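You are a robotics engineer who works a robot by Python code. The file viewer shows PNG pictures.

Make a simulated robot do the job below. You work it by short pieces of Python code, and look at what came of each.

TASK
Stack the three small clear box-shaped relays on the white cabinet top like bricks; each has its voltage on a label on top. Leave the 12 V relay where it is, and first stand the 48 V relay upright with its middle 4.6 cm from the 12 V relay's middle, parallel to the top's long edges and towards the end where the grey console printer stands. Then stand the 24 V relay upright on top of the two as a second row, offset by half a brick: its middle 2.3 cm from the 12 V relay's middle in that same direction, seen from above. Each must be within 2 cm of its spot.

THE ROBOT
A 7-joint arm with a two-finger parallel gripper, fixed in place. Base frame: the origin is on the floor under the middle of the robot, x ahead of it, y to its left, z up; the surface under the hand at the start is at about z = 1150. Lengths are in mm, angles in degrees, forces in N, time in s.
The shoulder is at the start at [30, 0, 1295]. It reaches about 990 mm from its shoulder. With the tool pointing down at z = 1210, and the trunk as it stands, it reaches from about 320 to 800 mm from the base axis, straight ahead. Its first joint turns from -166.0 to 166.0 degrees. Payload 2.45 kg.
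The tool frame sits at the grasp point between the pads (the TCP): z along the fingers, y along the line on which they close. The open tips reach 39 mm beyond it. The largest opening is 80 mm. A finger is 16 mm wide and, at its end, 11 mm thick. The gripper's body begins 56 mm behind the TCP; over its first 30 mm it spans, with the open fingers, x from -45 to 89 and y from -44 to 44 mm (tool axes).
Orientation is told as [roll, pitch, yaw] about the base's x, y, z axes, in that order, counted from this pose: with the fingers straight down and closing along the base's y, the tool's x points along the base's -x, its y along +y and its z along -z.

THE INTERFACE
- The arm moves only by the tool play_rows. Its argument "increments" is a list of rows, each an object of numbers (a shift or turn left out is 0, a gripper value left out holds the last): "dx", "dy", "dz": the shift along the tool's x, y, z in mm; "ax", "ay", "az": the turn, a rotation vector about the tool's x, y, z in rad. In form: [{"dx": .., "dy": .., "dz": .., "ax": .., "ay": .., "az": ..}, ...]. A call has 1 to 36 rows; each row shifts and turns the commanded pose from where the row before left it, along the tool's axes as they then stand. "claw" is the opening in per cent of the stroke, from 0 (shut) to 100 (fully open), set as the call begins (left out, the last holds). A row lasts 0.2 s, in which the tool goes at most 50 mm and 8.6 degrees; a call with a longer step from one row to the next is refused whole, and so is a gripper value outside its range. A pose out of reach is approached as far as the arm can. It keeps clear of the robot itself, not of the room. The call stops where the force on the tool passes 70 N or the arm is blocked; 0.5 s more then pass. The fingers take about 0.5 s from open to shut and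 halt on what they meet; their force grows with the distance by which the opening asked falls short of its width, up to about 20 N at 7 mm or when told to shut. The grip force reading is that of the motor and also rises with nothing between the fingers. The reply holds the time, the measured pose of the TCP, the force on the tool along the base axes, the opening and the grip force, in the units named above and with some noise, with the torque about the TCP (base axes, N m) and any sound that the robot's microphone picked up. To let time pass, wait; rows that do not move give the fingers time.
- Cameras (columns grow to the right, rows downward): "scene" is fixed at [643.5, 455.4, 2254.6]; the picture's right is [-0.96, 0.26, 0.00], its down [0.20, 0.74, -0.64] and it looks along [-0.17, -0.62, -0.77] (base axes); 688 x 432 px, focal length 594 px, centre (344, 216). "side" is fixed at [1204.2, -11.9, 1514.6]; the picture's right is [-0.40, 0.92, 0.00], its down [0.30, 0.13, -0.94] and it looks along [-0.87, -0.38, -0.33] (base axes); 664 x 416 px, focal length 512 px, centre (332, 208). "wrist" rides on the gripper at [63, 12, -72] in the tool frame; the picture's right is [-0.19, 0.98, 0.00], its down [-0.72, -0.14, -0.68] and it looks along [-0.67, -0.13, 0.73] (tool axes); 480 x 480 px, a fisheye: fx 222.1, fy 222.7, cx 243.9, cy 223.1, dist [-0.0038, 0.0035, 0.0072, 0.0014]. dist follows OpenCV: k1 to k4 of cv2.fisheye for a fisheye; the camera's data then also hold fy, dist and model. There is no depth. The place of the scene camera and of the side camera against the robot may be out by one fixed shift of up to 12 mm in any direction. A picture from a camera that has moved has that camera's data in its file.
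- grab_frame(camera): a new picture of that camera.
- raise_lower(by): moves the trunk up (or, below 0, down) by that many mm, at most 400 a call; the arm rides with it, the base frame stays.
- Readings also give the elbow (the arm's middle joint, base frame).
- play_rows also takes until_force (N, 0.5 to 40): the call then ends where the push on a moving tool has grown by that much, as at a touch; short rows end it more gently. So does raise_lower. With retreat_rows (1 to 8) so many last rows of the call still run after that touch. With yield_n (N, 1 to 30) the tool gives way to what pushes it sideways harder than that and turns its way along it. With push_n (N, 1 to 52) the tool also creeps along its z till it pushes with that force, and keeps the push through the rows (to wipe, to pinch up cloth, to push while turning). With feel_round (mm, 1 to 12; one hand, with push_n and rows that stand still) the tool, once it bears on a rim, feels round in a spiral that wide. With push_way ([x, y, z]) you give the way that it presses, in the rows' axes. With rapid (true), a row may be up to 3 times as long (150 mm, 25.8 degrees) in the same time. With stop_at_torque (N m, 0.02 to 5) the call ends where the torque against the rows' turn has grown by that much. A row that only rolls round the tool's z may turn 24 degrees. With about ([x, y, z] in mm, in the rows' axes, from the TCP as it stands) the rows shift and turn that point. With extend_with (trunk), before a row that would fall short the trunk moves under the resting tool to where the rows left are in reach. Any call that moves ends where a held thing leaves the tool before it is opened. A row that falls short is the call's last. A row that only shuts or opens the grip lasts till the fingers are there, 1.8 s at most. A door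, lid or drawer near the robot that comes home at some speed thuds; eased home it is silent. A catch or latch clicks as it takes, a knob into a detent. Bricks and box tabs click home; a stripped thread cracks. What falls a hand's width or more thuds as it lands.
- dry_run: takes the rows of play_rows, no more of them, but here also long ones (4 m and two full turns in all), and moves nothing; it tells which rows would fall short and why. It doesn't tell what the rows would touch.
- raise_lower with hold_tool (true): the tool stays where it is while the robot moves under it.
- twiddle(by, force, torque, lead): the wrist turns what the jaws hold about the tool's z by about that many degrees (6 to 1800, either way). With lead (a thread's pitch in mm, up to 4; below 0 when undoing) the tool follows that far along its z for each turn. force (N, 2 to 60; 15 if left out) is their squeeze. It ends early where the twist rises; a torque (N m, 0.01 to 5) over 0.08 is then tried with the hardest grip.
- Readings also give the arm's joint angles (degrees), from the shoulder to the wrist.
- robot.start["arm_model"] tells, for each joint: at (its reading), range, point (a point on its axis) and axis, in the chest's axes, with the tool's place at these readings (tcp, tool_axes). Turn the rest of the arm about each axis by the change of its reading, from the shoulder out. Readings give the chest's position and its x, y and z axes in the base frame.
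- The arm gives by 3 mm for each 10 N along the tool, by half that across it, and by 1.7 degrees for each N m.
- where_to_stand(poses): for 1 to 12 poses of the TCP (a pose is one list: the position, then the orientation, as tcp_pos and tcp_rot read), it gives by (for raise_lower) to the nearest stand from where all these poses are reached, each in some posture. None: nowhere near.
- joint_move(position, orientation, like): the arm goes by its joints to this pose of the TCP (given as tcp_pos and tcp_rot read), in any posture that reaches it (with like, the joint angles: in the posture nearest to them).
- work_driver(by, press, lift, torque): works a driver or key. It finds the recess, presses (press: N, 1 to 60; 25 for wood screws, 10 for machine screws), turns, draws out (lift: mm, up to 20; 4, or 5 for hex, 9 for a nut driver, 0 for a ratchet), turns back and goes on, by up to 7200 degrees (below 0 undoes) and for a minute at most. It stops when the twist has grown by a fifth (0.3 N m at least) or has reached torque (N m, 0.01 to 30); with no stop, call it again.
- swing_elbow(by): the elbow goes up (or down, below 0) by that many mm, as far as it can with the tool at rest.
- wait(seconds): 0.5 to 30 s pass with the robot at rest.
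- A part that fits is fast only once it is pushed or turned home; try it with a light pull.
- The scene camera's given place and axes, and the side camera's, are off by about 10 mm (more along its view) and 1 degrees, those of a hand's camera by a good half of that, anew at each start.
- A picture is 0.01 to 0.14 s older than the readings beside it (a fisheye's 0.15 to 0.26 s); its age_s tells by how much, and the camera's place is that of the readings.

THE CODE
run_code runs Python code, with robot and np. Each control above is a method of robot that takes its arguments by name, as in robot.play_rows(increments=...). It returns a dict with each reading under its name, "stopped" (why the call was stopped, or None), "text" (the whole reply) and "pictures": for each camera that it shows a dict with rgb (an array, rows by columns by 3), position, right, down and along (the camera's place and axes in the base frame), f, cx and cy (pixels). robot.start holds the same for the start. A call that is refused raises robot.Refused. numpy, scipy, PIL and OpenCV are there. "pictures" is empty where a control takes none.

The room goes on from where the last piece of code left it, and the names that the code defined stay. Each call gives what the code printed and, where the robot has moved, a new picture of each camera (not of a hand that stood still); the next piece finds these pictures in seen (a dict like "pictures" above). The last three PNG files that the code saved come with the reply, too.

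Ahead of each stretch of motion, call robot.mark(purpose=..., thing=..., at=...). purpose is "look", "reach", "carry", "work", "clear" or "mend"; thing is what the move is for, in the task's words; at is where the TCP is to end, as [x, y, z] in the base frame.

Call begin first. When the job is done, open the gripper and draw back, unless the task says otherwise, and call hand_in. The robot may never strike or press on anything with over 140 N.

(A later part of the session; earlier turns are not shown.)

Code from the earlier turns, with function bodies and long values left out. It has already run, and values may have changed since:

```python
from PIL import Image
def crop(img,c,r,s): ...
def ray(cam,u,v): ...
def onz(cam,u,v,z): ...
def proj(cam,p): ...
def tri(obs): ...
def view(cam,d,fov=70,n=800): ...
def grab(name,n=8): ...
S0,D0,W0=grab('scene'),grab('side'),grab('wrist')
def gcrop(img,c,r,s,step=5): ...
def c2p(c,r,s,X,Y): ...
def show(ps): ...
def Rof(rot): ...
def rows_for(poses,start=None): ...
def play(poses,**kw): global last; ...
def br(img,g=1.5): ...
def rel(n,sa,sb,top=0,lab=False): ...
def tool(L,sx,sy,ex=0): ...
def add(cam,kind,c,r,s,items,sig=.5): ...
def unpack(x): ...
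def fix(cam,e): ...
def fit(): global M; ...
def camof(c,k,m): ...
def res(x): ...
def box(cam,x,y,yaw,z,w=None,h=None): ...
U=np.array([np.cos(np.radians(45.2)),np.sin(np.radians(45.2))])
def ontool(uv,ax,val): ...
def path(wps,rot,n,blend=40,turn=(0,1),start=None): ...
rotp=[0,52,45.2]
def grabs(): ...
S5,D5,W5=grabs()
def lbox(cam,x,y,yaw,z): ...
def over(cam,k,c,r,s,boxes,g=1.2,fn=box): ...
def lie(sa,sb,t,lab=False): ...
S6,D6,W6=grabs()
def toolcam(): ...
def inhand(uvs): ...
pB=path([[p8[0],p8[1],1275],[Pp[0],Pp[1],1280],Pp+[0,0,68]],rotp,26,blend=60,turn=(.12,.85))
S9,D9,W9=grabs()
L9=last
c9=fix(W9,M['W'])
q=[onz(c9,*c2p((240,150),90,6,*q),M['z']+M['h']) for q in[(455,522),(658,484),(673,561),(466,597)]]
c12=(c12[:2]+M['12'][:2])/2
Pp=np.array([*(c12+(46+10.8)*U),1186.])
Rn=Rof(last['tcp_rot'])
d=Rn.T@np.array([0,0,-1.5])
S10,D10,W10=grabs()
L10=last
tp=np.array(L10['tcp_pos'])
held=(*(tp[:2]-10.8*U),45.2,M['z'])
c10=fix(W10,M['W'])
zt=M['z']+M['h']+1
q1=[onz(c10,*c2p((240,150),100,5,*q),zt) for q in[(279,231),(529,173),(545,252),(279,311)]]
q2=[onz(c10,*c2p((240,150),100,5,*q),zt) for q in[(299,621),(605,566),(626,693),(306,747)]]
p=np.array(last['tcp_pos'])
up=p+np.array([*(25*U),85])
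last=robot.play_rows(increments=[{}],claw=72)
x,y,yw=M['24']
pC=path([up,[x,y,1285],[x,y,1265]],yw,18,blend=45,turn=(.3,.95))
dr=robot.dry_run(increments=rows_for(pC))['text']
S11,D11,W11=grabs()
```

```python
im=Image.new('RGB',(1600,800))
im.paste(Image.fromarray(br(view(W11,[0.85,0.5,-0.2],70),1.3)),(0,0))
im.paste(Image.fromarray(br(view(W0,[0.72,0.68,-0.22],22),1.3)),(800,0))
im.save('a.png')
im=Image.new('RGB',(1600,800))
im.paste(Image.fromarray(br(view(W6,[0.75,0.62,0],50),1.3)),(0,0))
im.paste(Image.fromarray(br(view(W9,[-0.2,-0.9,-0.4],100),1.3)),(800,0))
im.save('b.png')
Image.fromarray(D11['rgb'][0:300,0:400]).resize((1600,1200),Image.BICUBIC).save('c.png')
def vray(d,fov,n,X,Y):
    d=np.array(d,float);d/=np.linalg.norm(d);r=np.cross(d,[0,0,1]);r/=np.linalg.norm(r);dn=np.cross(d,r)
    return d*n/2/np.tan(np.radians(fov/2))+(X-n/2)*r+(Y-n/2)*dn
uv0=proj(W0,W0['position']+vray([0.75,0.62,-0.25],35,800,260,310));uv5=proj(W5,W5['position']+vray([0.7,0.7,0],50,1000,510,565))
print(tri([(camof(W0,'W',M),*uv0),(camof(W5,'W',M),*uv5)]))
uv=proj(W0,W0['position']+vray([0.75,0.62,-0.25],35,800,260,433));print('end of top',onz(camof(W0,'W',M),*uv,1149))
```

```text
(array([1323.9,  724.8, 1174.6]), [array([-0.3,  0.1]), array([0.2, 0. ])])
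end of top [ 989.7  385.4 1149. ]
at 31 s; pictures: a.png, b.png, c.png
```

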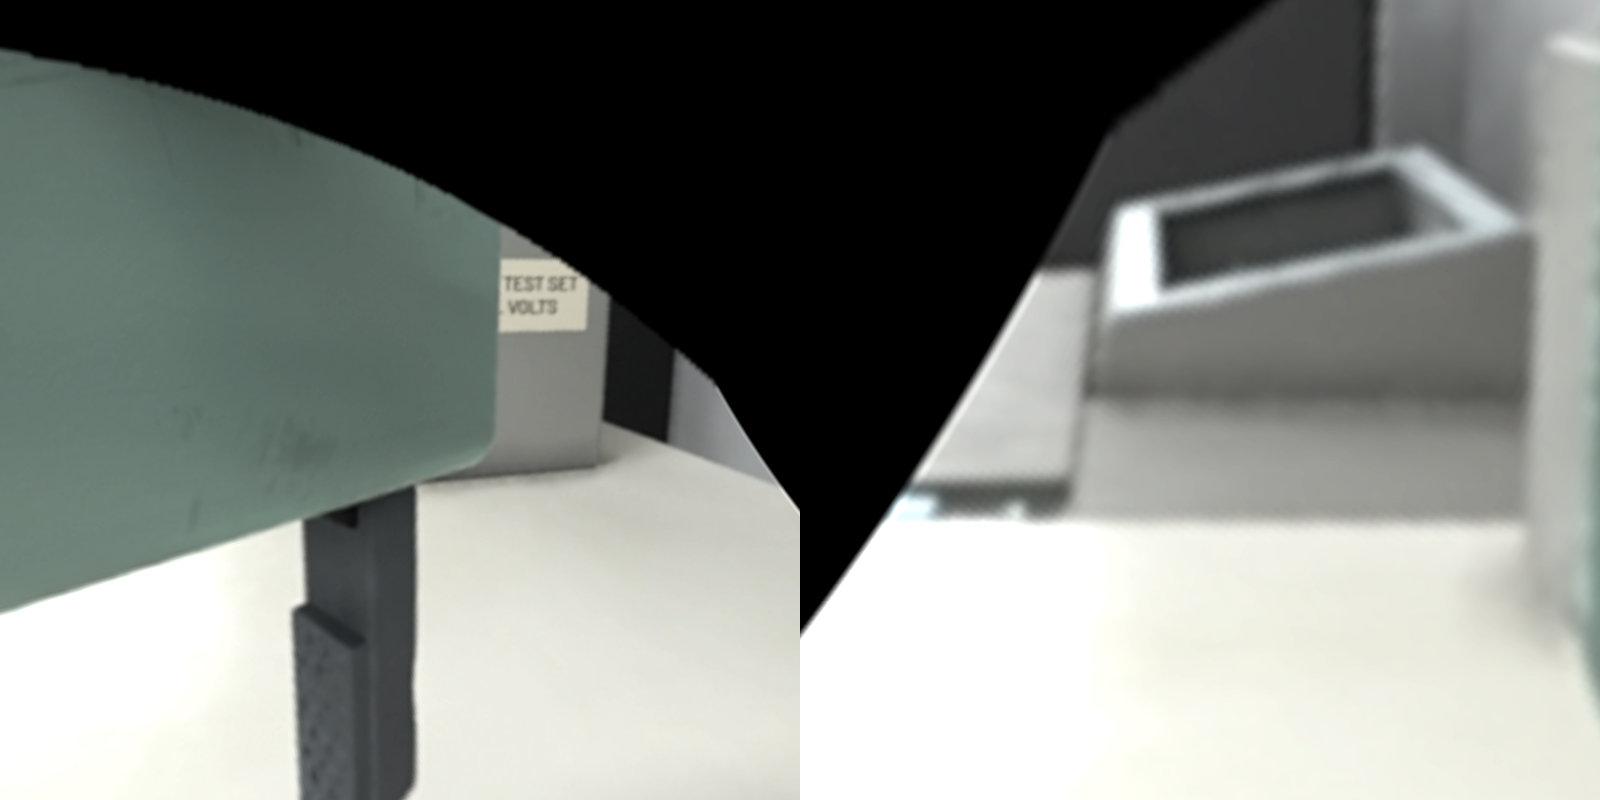

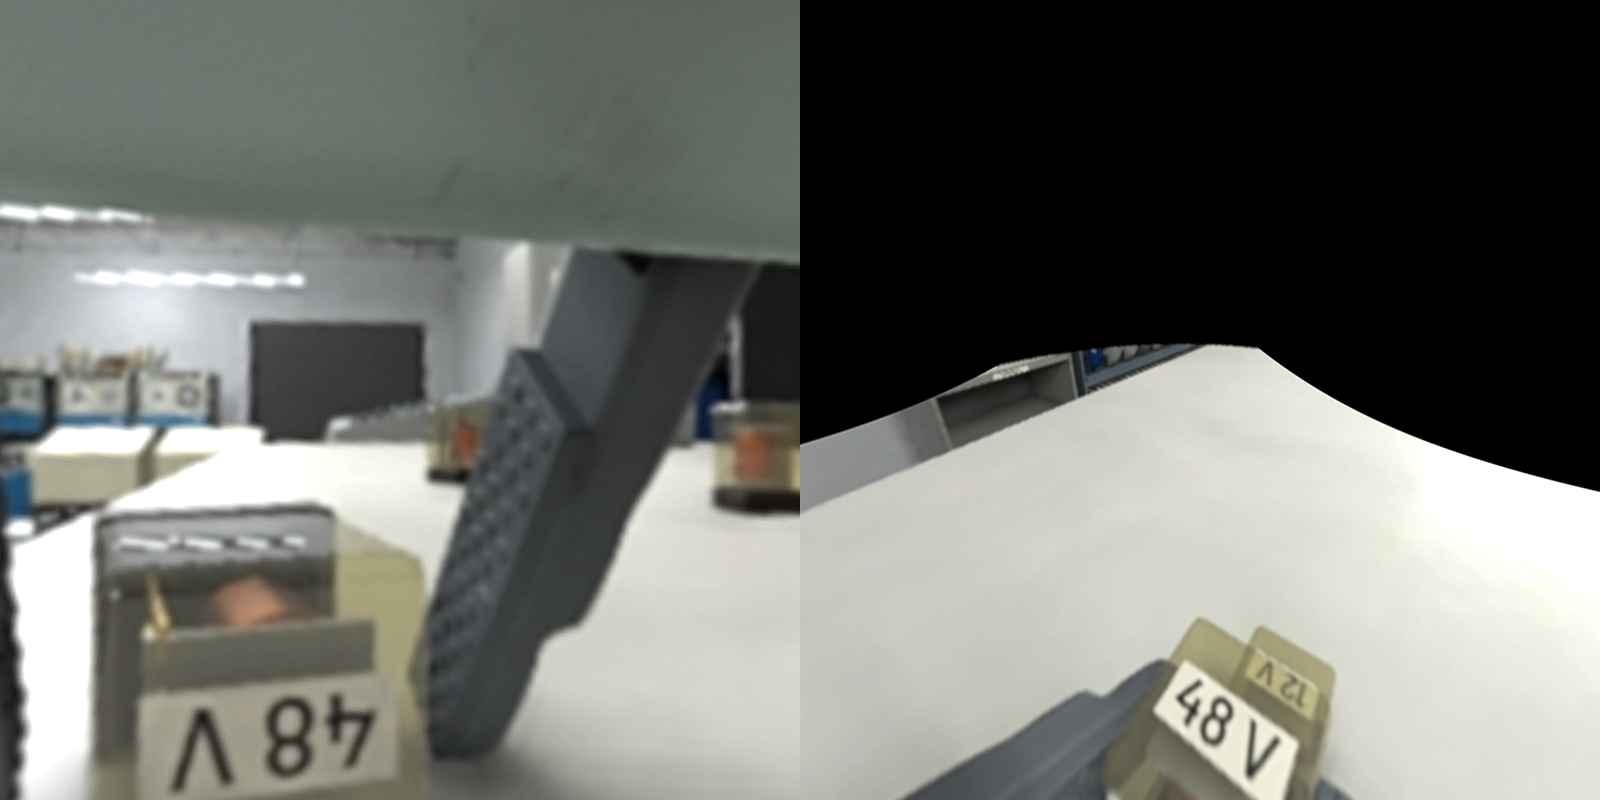

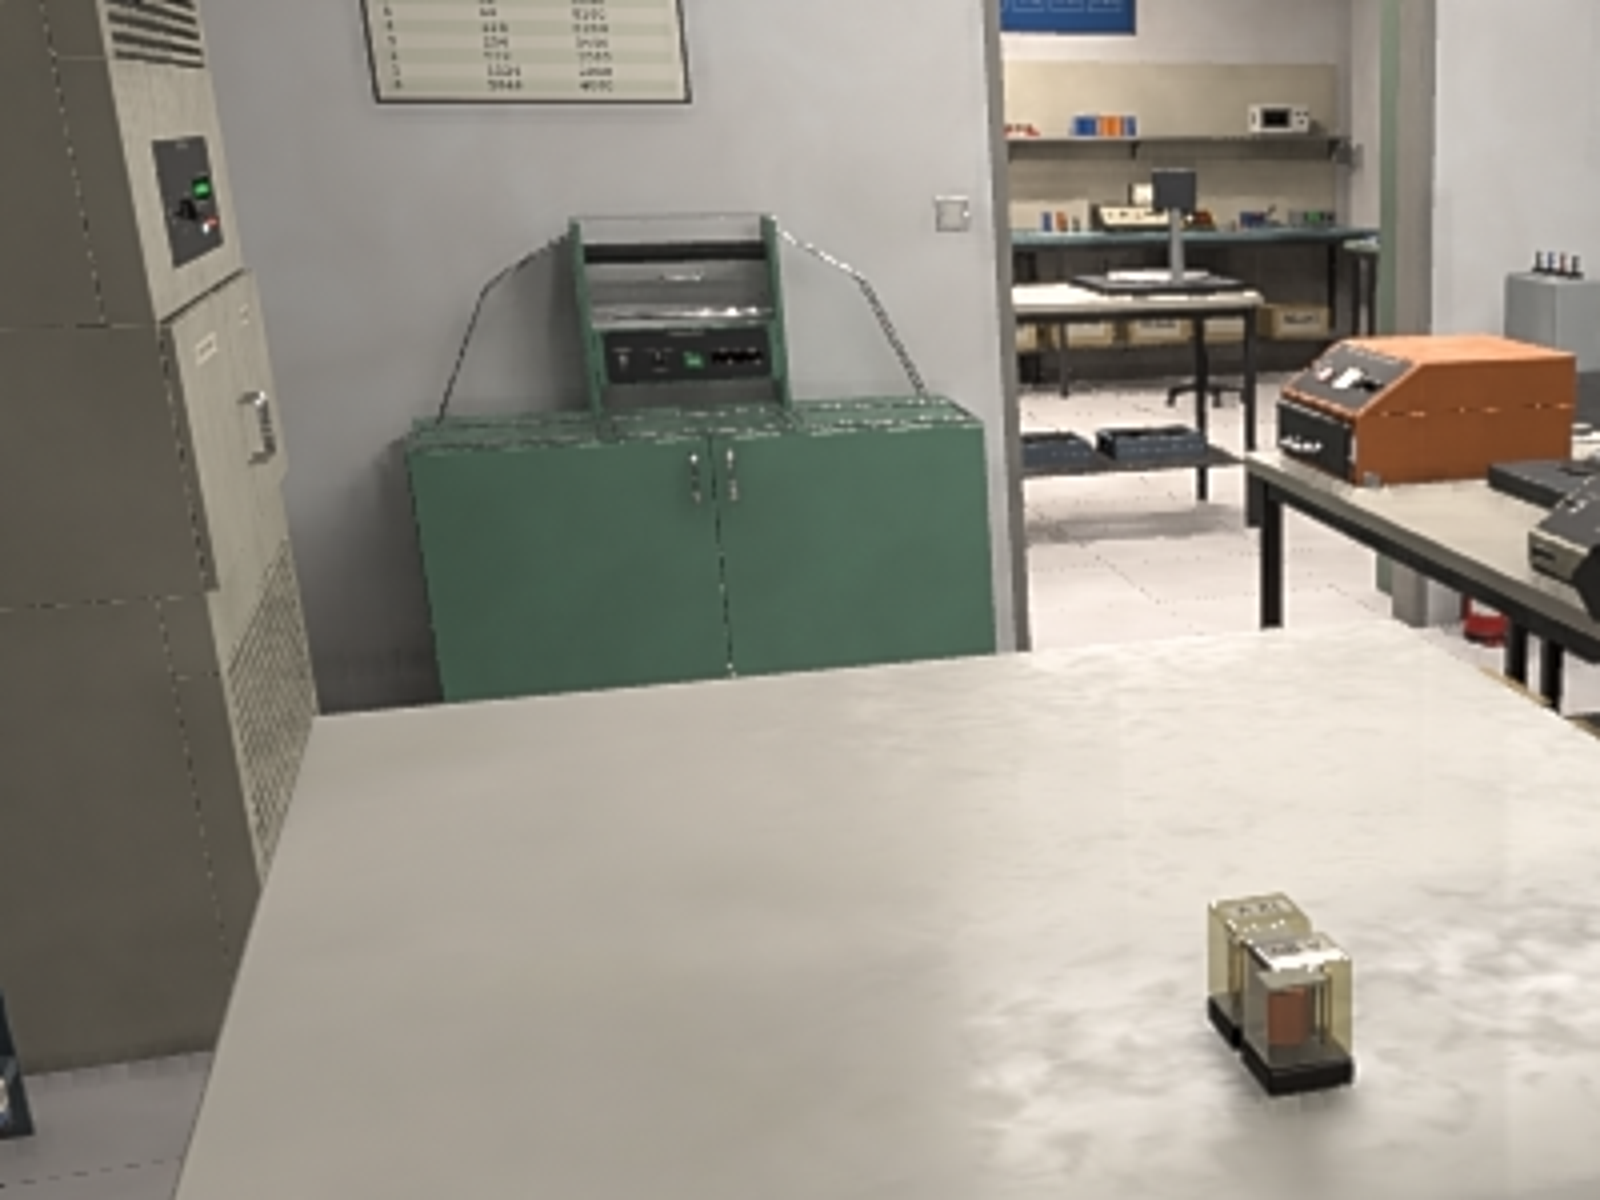

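```python
c11=fix(W11,M['W'])
q=[onz(c11,*c2p((245,150),70,8,*q),M['z']+M['h']) for q in[(446,453),(580,428),(628,697),(506,718)]];show(q+q[:1]);c24=np.mean(q,0);print(c24)
show([onz(c11,*c2p((245,150),70,8,*q),M['z']) for q in[(360,268),(678,210)]])
assert np.linalg.norm(c24[:2]-M['24'][:2])<6
G2=np.array([c24[0],c24[1],1191.])
robot.mark(purpose='reach',thing='24 V relay',at=G2.tolist())
play(path([G2],73.6,7))
S12,D12,W12=grabs();L12=last
over(W12,'W',(240,205),90,6,[(*c24[:2],73.6,M['z'])],1.3).save('a.png')
over(D12,'D',(436,265),45,9,[(*c24[:2],73.6,M['z'])],1).save('b.png')
```

```text
[[ 542.  -154.2 1202.8]
 [ 531.  -150.9 1202.8]
 [ 539.1 -125.8 1202.8]
 [ 550.  -128.9 1202.8]
 [ 542.  -154.2 1202.8]]
  len 11.4 ang 163.6
  len 26.4 ang 72.2
  len 11.3 ang -16.2
  len 26.5 ang -107.6
[ 540.5 -140.  1202.8]
[[ 552.3 -161.9 1149. ]
 [ 518.4 -151.6 1149. ]]
  len 35.4 ang 163.1
time: 32.4
tcp_pos: [541.3, -141.7, 1189.5]
tcp_rot: [0.1, 0.1, 73.6]
wrist_force: [0.2, 1.2, 0.1]
moment: [-0.03, 0.0, 0.0]
grip_width: 57.2
gripper_force: 0.1
joint angles: [27.5, 30.4, 15.6, 104.8, -10.9, 46.3, -80.1]
elbow: [246.3, -101.5, 1623.6]
joints allow a turn about the tool's z of: [310.0, -130.0]
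trunk travel left (down, up): [-323.0, 217.0]
chest position: [0.8, 0.2, 1293.9]
chest axes: [[1.0, 0.0, -0.0003], [0.0, 1.0, 0.0], [0.0003, 0.0, 1.0]]
at 32 s; pictures: scene, wrist, side, a.png, b.png
```

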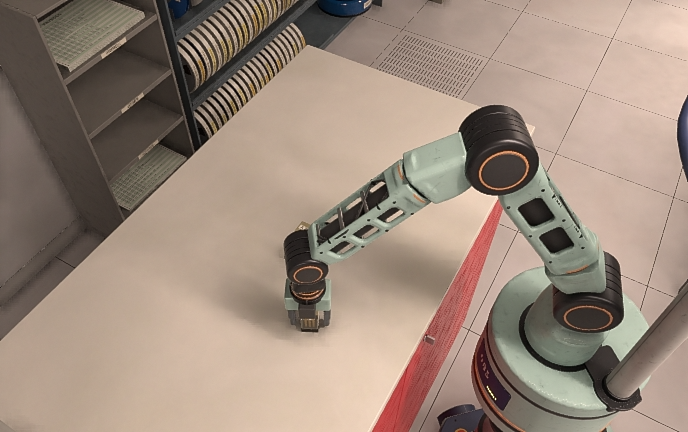

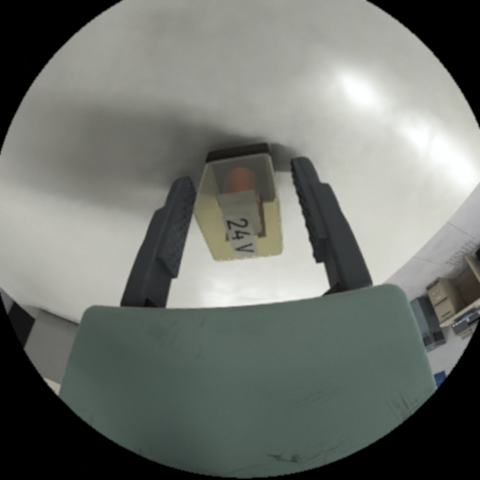

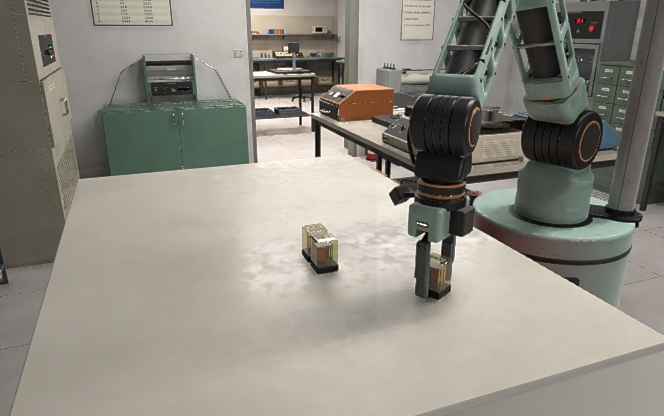

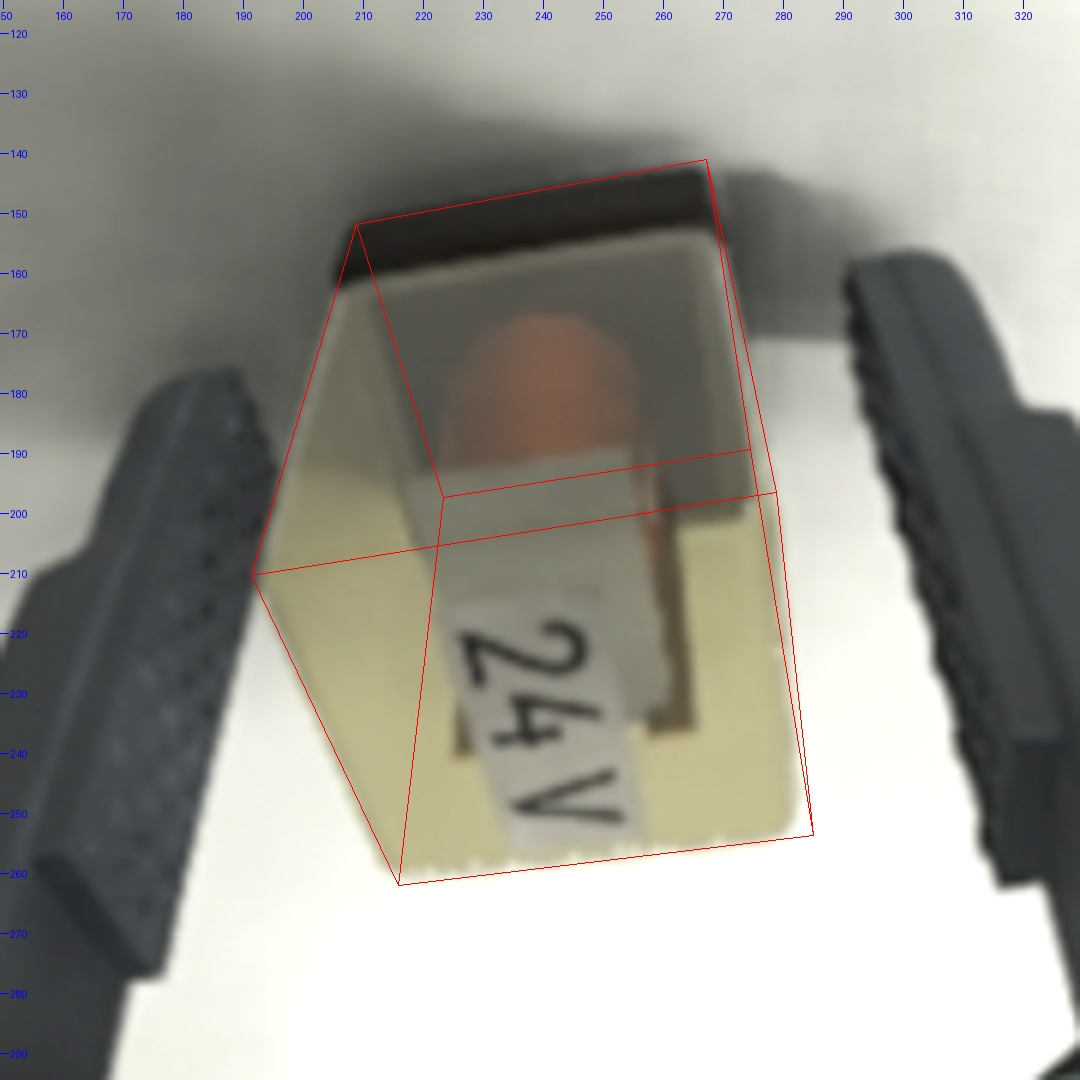

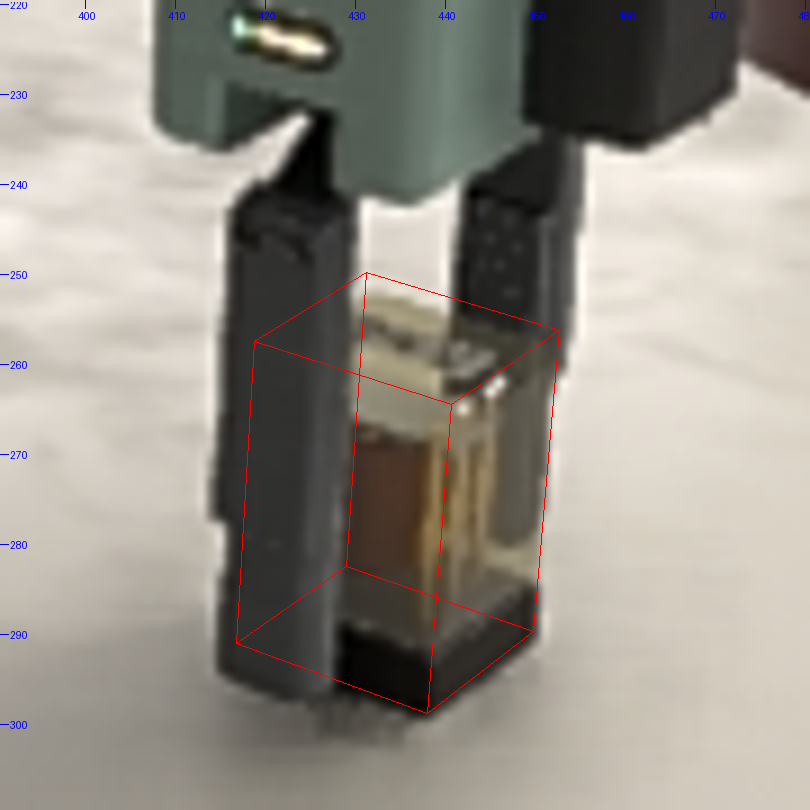

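```python
last=robot.play_rows(increments=[{}],claw=30);print(last['text']);L13=last
assert 33<last['grip_width']<39
S13,D13,W13=grabs()
c12=np.array([503,-350.6]);c48=np.array([535.3,-317.4]);mid=(c12+c48)/2
P2=np.array([*(mid-1.4*U),1243.5])
p=np.array(last['tcp_pos'])
pD=path([[p[0],p[1],1285],[P2[0],P2[1],1285],P2+[0,0,14]],45.4,16,blend=55,turn=(.15,.85))
dr=robot.dry_run(increments=rows_for(pD))['text'];print(dr);assert 'every row' in dr
robot.mark(purpose='carry',thing='24 V relay',at=P2.tolist())
play(pD)
S14,D14,W14=grabs();L14=last
tp=np.array(last['tcp_pos']);held=(*(tp[:2]+1.4*U),45.4,tp[2]-40.5)
bx=[(*c12,45.2,M['z']),(*c48,45.2,M['z']),held]
over(W14,'W',(240,175),100,5,bx,1.3).save('a.png')
over(D14,'D',(320,228),55,9,bx,1).save('b.png')
over(S14,'S',(298,228),40,10,bx,1).save('c.png')
```

```text
time: 33.7
tcp_pos: [541.8, -141.7, 1189.5]
tcp_rot: [0.1, 0.1, 73.6]
wrist_force: [-0.4, -0.9, -0.3]
mean force: [0.16, -0.15, -0.05]
moment: [0.01, -0.01, 0.0]
grip_width: 36.2
gripper_force: 20.0
joint angles: [27.5, 30.5, 15.6, 104.7, -10.9, 46.4, -80.0]
elbow: [246.3, -101.5, 1623.6]
joints allow a turn about the tool's z of: [310.0, -130.0]
trunk travel left (down, up): [-323.0, 217.0]
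chest position: [0.9, 0.1, 1293.9]
chest axes: [[1.0, 0.0, -0.0004], [0.0, 1.0, 0.0001], [0.0004, -0.0001, 1.0]]
every row is in reach
time: 37.5
tcp_pos: [519.8, -334.0, 1258.9]
tcp_rot: [0.1, 0.2, 45.4]
wrist_force: [-0.5, -0.3, -0.7]
moment: [-0.01, -0.04, -0.01]
grip_width: 36.2
gripper_force: 19.7
joint angles: [39.4, 32.2, 7.4, 88.2, -4.6, 59.9, -76.4]
elbow: [225.1, -155.5, 1616.1]
joints allow a turn about the tool's z of: [290.0, -130.0]
trunk travel left (down, up): [-323.0, 217.0]
chest position: [0.8, 0.1, 1293.9]
chest axes: [[1.0, 0.0, -0.0003], [0.0, 1.0, 0.0001], [0.0003, -0.0001, 1.0]]
at 37 s; pictures: scene, wrist, side, a.png, b.png, c.png
```

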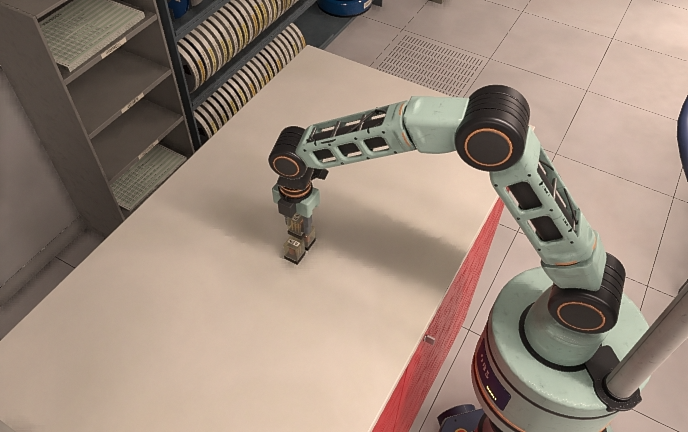

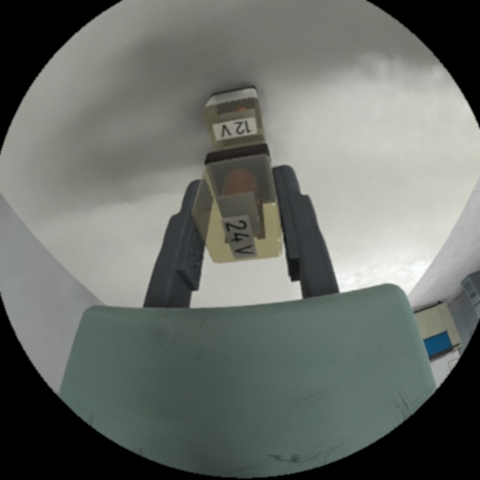

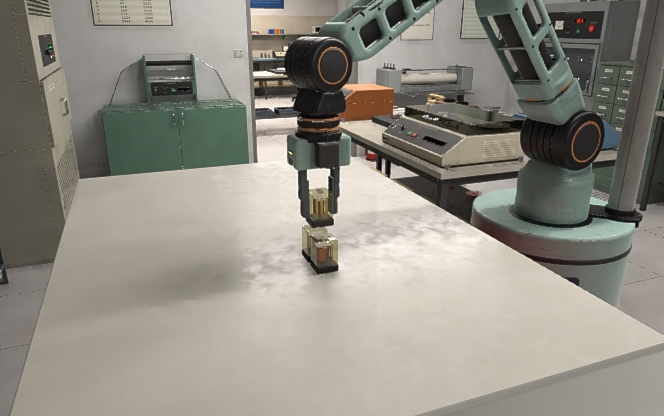

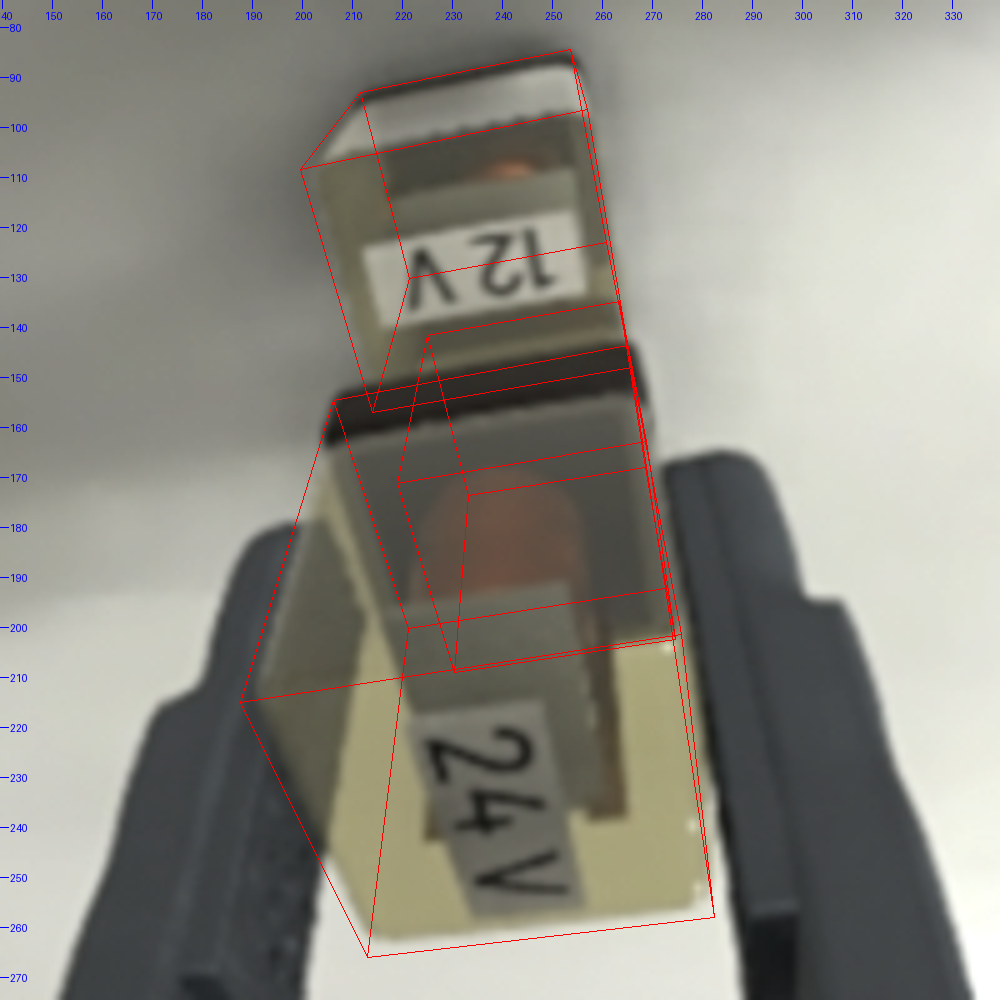

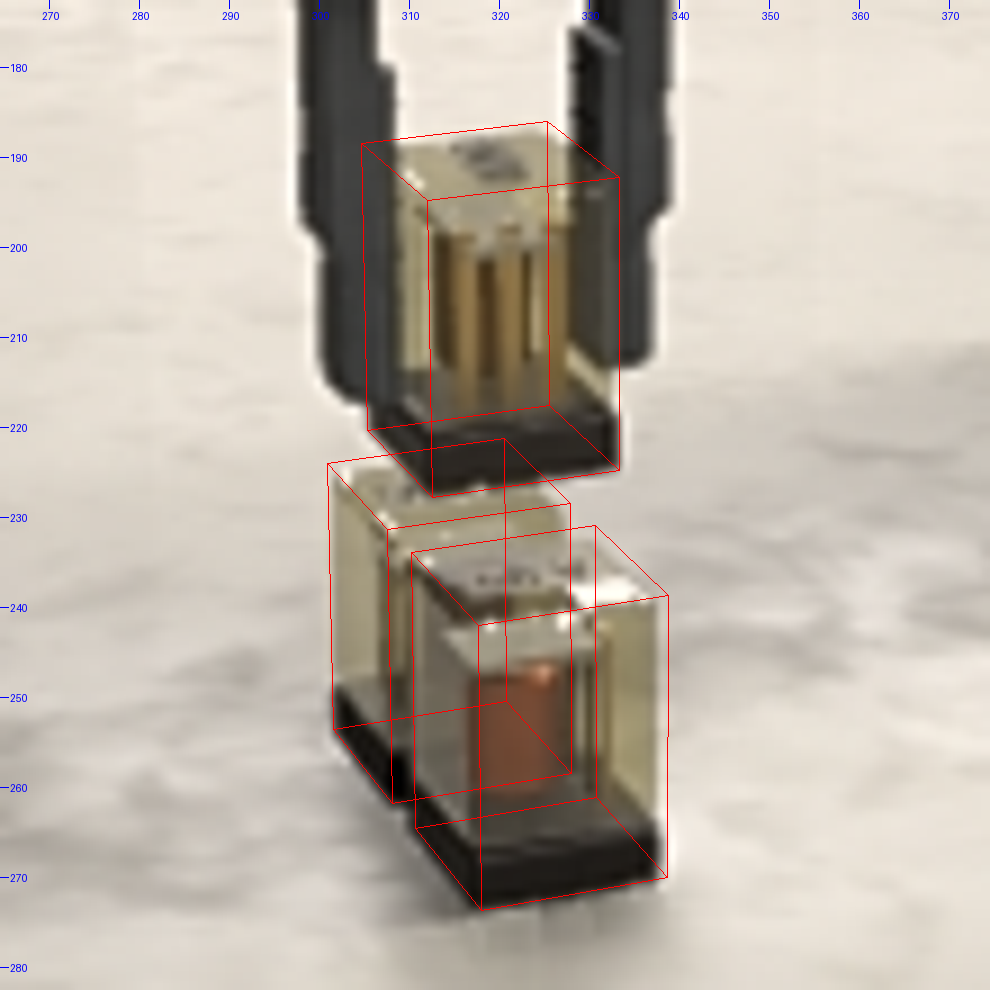

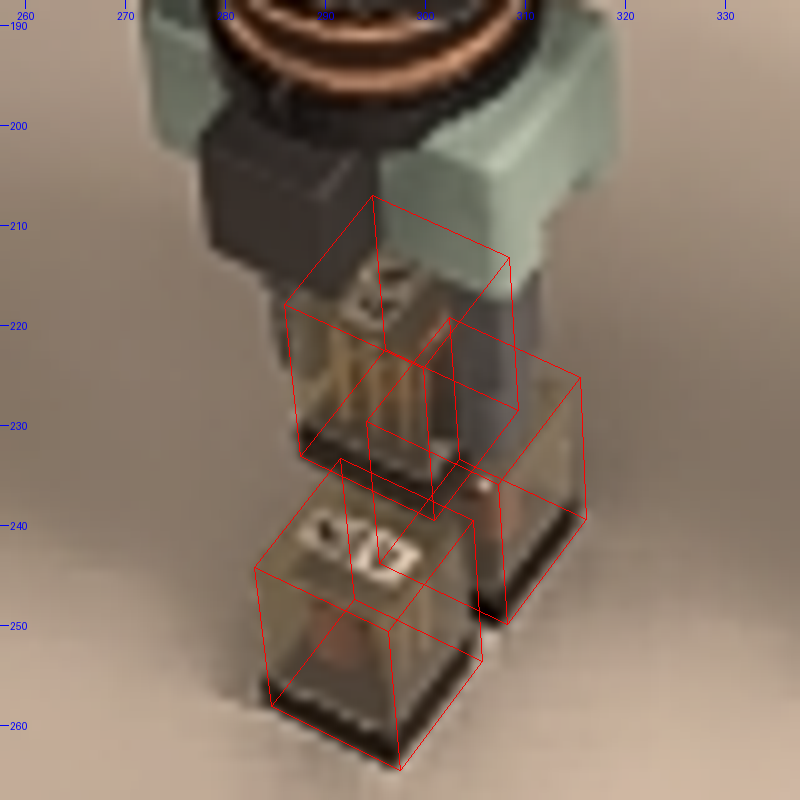

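```python
Rn=Rof(last['tcp_rot'])
def rw(v):
    d=Rn.T@np.array(v,float);return dict(dx=d[0],dy=d[1],dz=d[2])
last=robot.play_rows(increments=[rw([-.3,-.2,-3])]*3+[rw([0,0,-1.2])]*11,until_force=2.5);print(last['text'])
S15,D15,W15=grabs();L15=last
tp=np.array(last['tcp_pos']);bx=[(*c12,45.2,M['z']),(*c48,45.2,M['z']),(*mid,45.4,M['z']+M['h'])]
over(W15,'W',(240,175),100,5,bx,1.3).save('a.png')
gcrop(D15['rgb'],(320,228),55,9,10).save('b.png')
```

```text
time: 40.1
tcp_pos: [518.0, -335.3, 1244.0]
tcp_rot: [0.1, 0.1, 45.4]
wrist_force: [-0.3, -0.1, -1.4]
moment: [0.0, 0.02, -0.01]
grip_width: 36.2
gripper_force: 20.5
joint angles: [39.5, 33.1, 7.3, 89.4, -4.7, 58.0, -76.3]
elbow: [229.0, -157.5, 1613.0]
joints allow a turn about the tool's z of: [290.0, -130.0]
trunk travel left (down, up): [-323.0, 217.0]
chest position: [0.8, 0.1, 1293.9]
chest axes: [[1.0, 0.0, -0.0003], [0.0, 1.0, 0.0001], [0.0003, -0.0001, 1.0]]
stopped in row 11: the force on the tool changed by as much as was asked; the commanded pose now lies on the row's line, as far along as the tool got
at 40 s; pictures: scene, wrist, side, a.png, b.png
```

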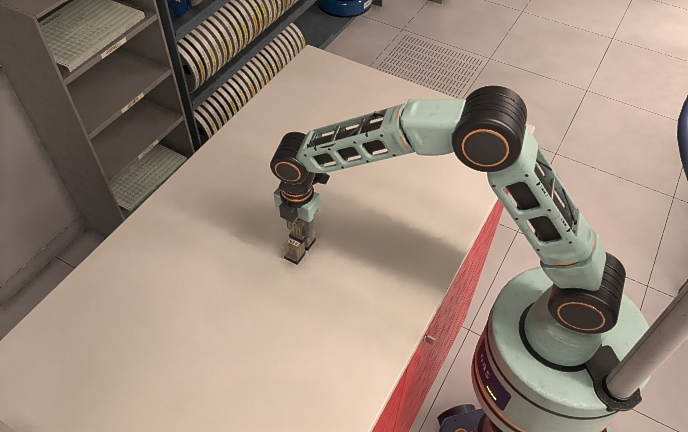

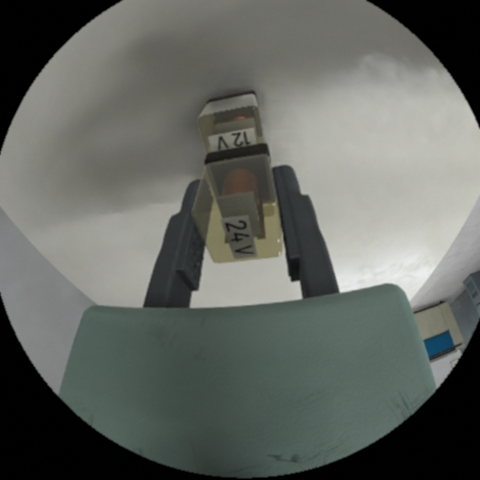

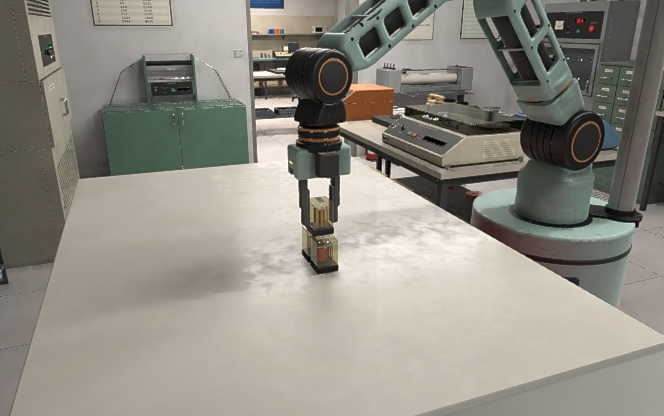

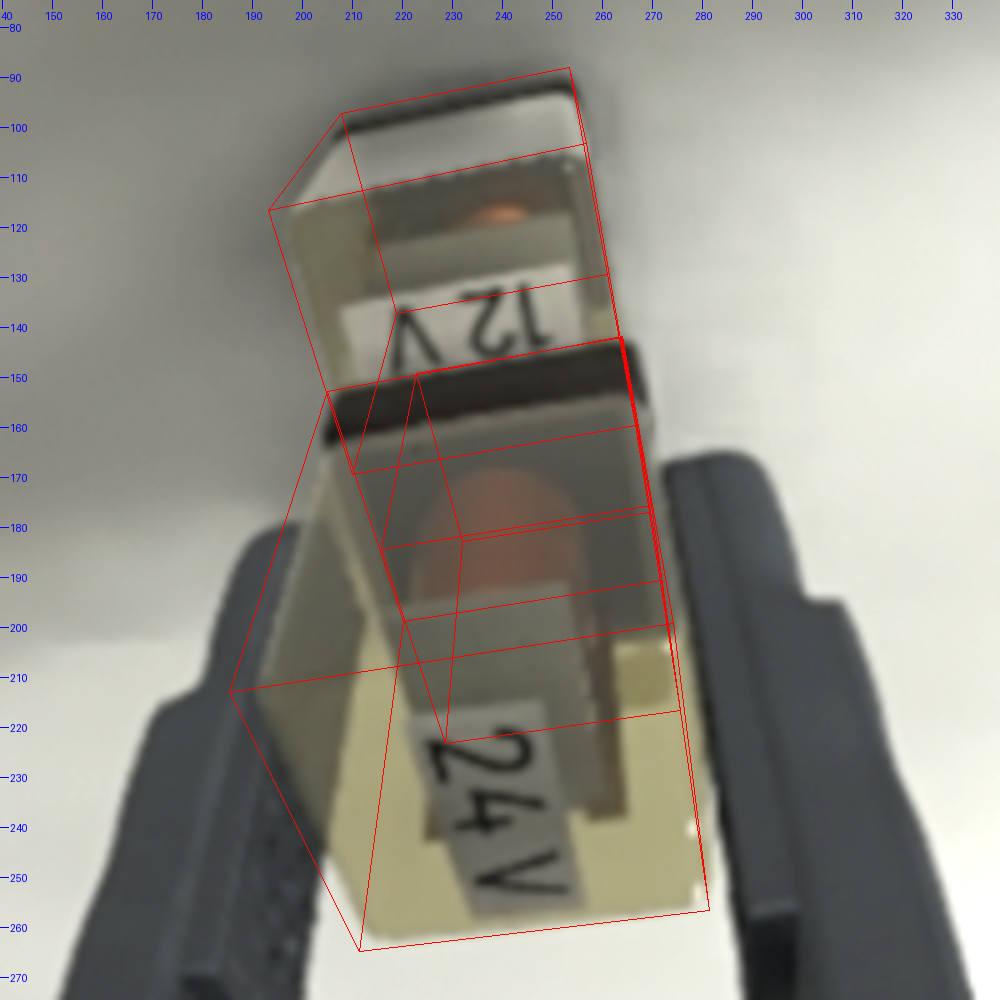

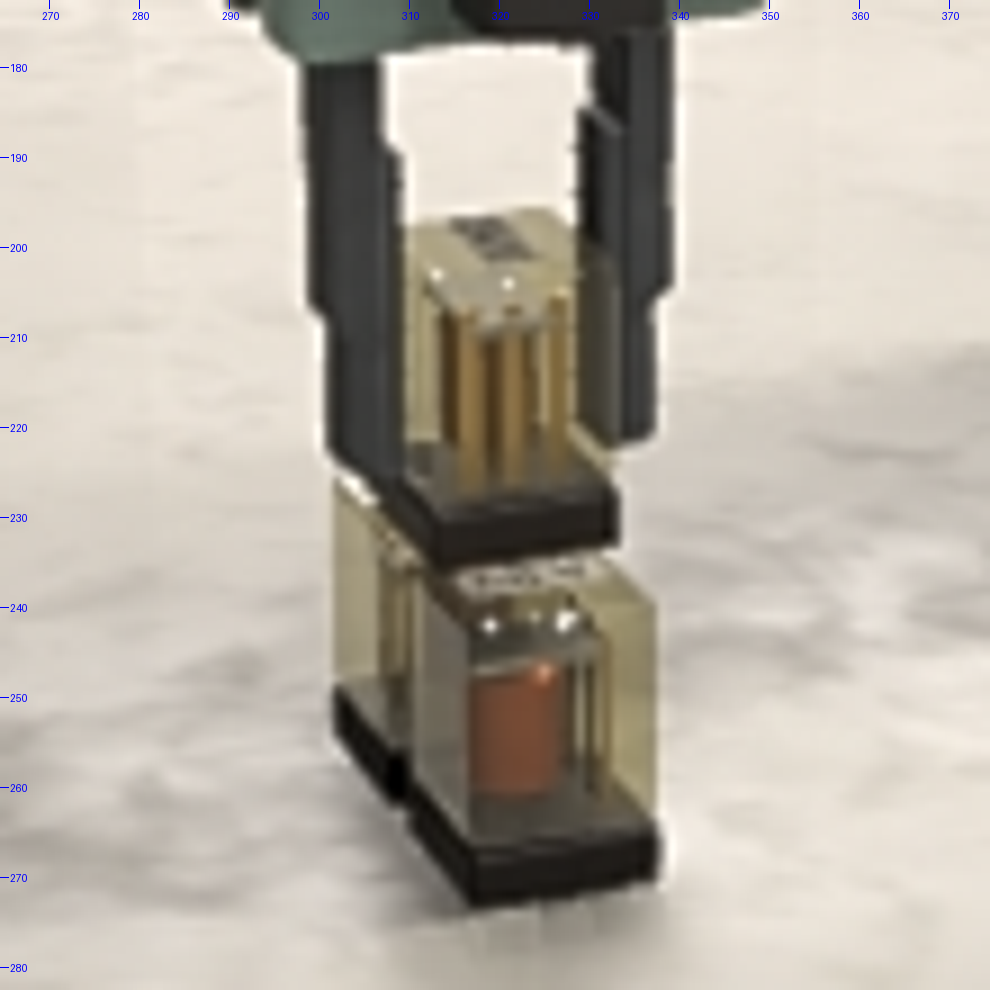

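```python
p=np.array(last['tcp_pos']);end=p+[0,0,150]
robot.mark(purpose='clear',thing='24 V relay',at=end.tolist())
last=robot.play_rows(increments=[{}],claw=100);print(last['text'])
assert last['grip_width']>70
u=np.linspace(0,1,10);u=u*u*(3-2*u)
last=robot.play_rows(increments=[rw([0,0,150*d]) for d in np.diff(u)]);print(last['text'])
S16,D16,W16=grabs()
gcrop(br(W16['rgb'],1.3),(245,110),60,8,10).save('a.png')
im=Image.new('RGB',(1600,800))
im.paste(gcrop(D16['rgb'],(320,235),50,8,10),(0,0));im.paste(gcrop(S16['rgb'],(298,235),40,10,10),(800,0));im.save('b.png')
im=Image.new('RGB',(1600,800))
o=M['12'][:2]-[1,.4];bx=[(*o,45.2,M['z']),(*(o+46*U),45.2,M['z']),(*(o+23*U),45.2,M['z']+M['h'])]
im.paste(over(D16,'D',(320,235),50,8,bx,1),(0,0));im.paste(over(S16,'S',(298,235),40,10,bx,1),(800,0));im.save('c.png')
```

```text
time: 41.1
tcp_pos: [518.4, -335.5, 1244.1]
tcp_rot: [0.1, 0.1, 45.4]
wrist_force: [-0.7, 0.2, -0.1]
mean force: [0.09, -0.24, -0.49]
moment: [-0.01, 0.0, 0.03]
grip_width: 79.6
gripper_force: 0.1
joint angles: [39.5, 33.1, 7.3, 89.2, -4.7, 58.1, -76.3]
elbow: [229.0, -157.5, 1613.0]
joints allow a turn about the tool's z of: [290.0, -130.0]
trunk travel left (down, up): [-323.0, 217.0]
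chest position: [0.8, 0.1, 1293.9]
chest axes: [[1.0, 0.0, -0.0003], [0.0, 1.0, 0.0001], [0.0003, -0.0001, 1.0]]
time: 43.4
tcp_pos: [518.1, -336.0, 1393.6]
tcp_rot: [0.1, 0.1, 45.4]
wrist_force: [-0.6, 1.1, -0.7]
moment: [0.03, 0.0, -0.02]
grip_width: 79.6
gripper_force: 0.0
joint angles: [39.6, 27.0, 7.7, 75.4, -3.6, 78.0, -77.4]
elbow: [203.2, -136.6, 1638.6]
joints allow a turn about the tool's z of: [290.0, -130.0]
trunk travel left (down, up): [-323.0, 217.0]
chest position: [0.9, -0.0, 1293.9]
chest axes: [[1.0, 0.0, -0.0004], [0.0, 1.0, 0.0001], [0.0004, -0.0001, 1.0]]
at 43 s; pictures: scene, wrist, side, a.png, b.png, c.png
```

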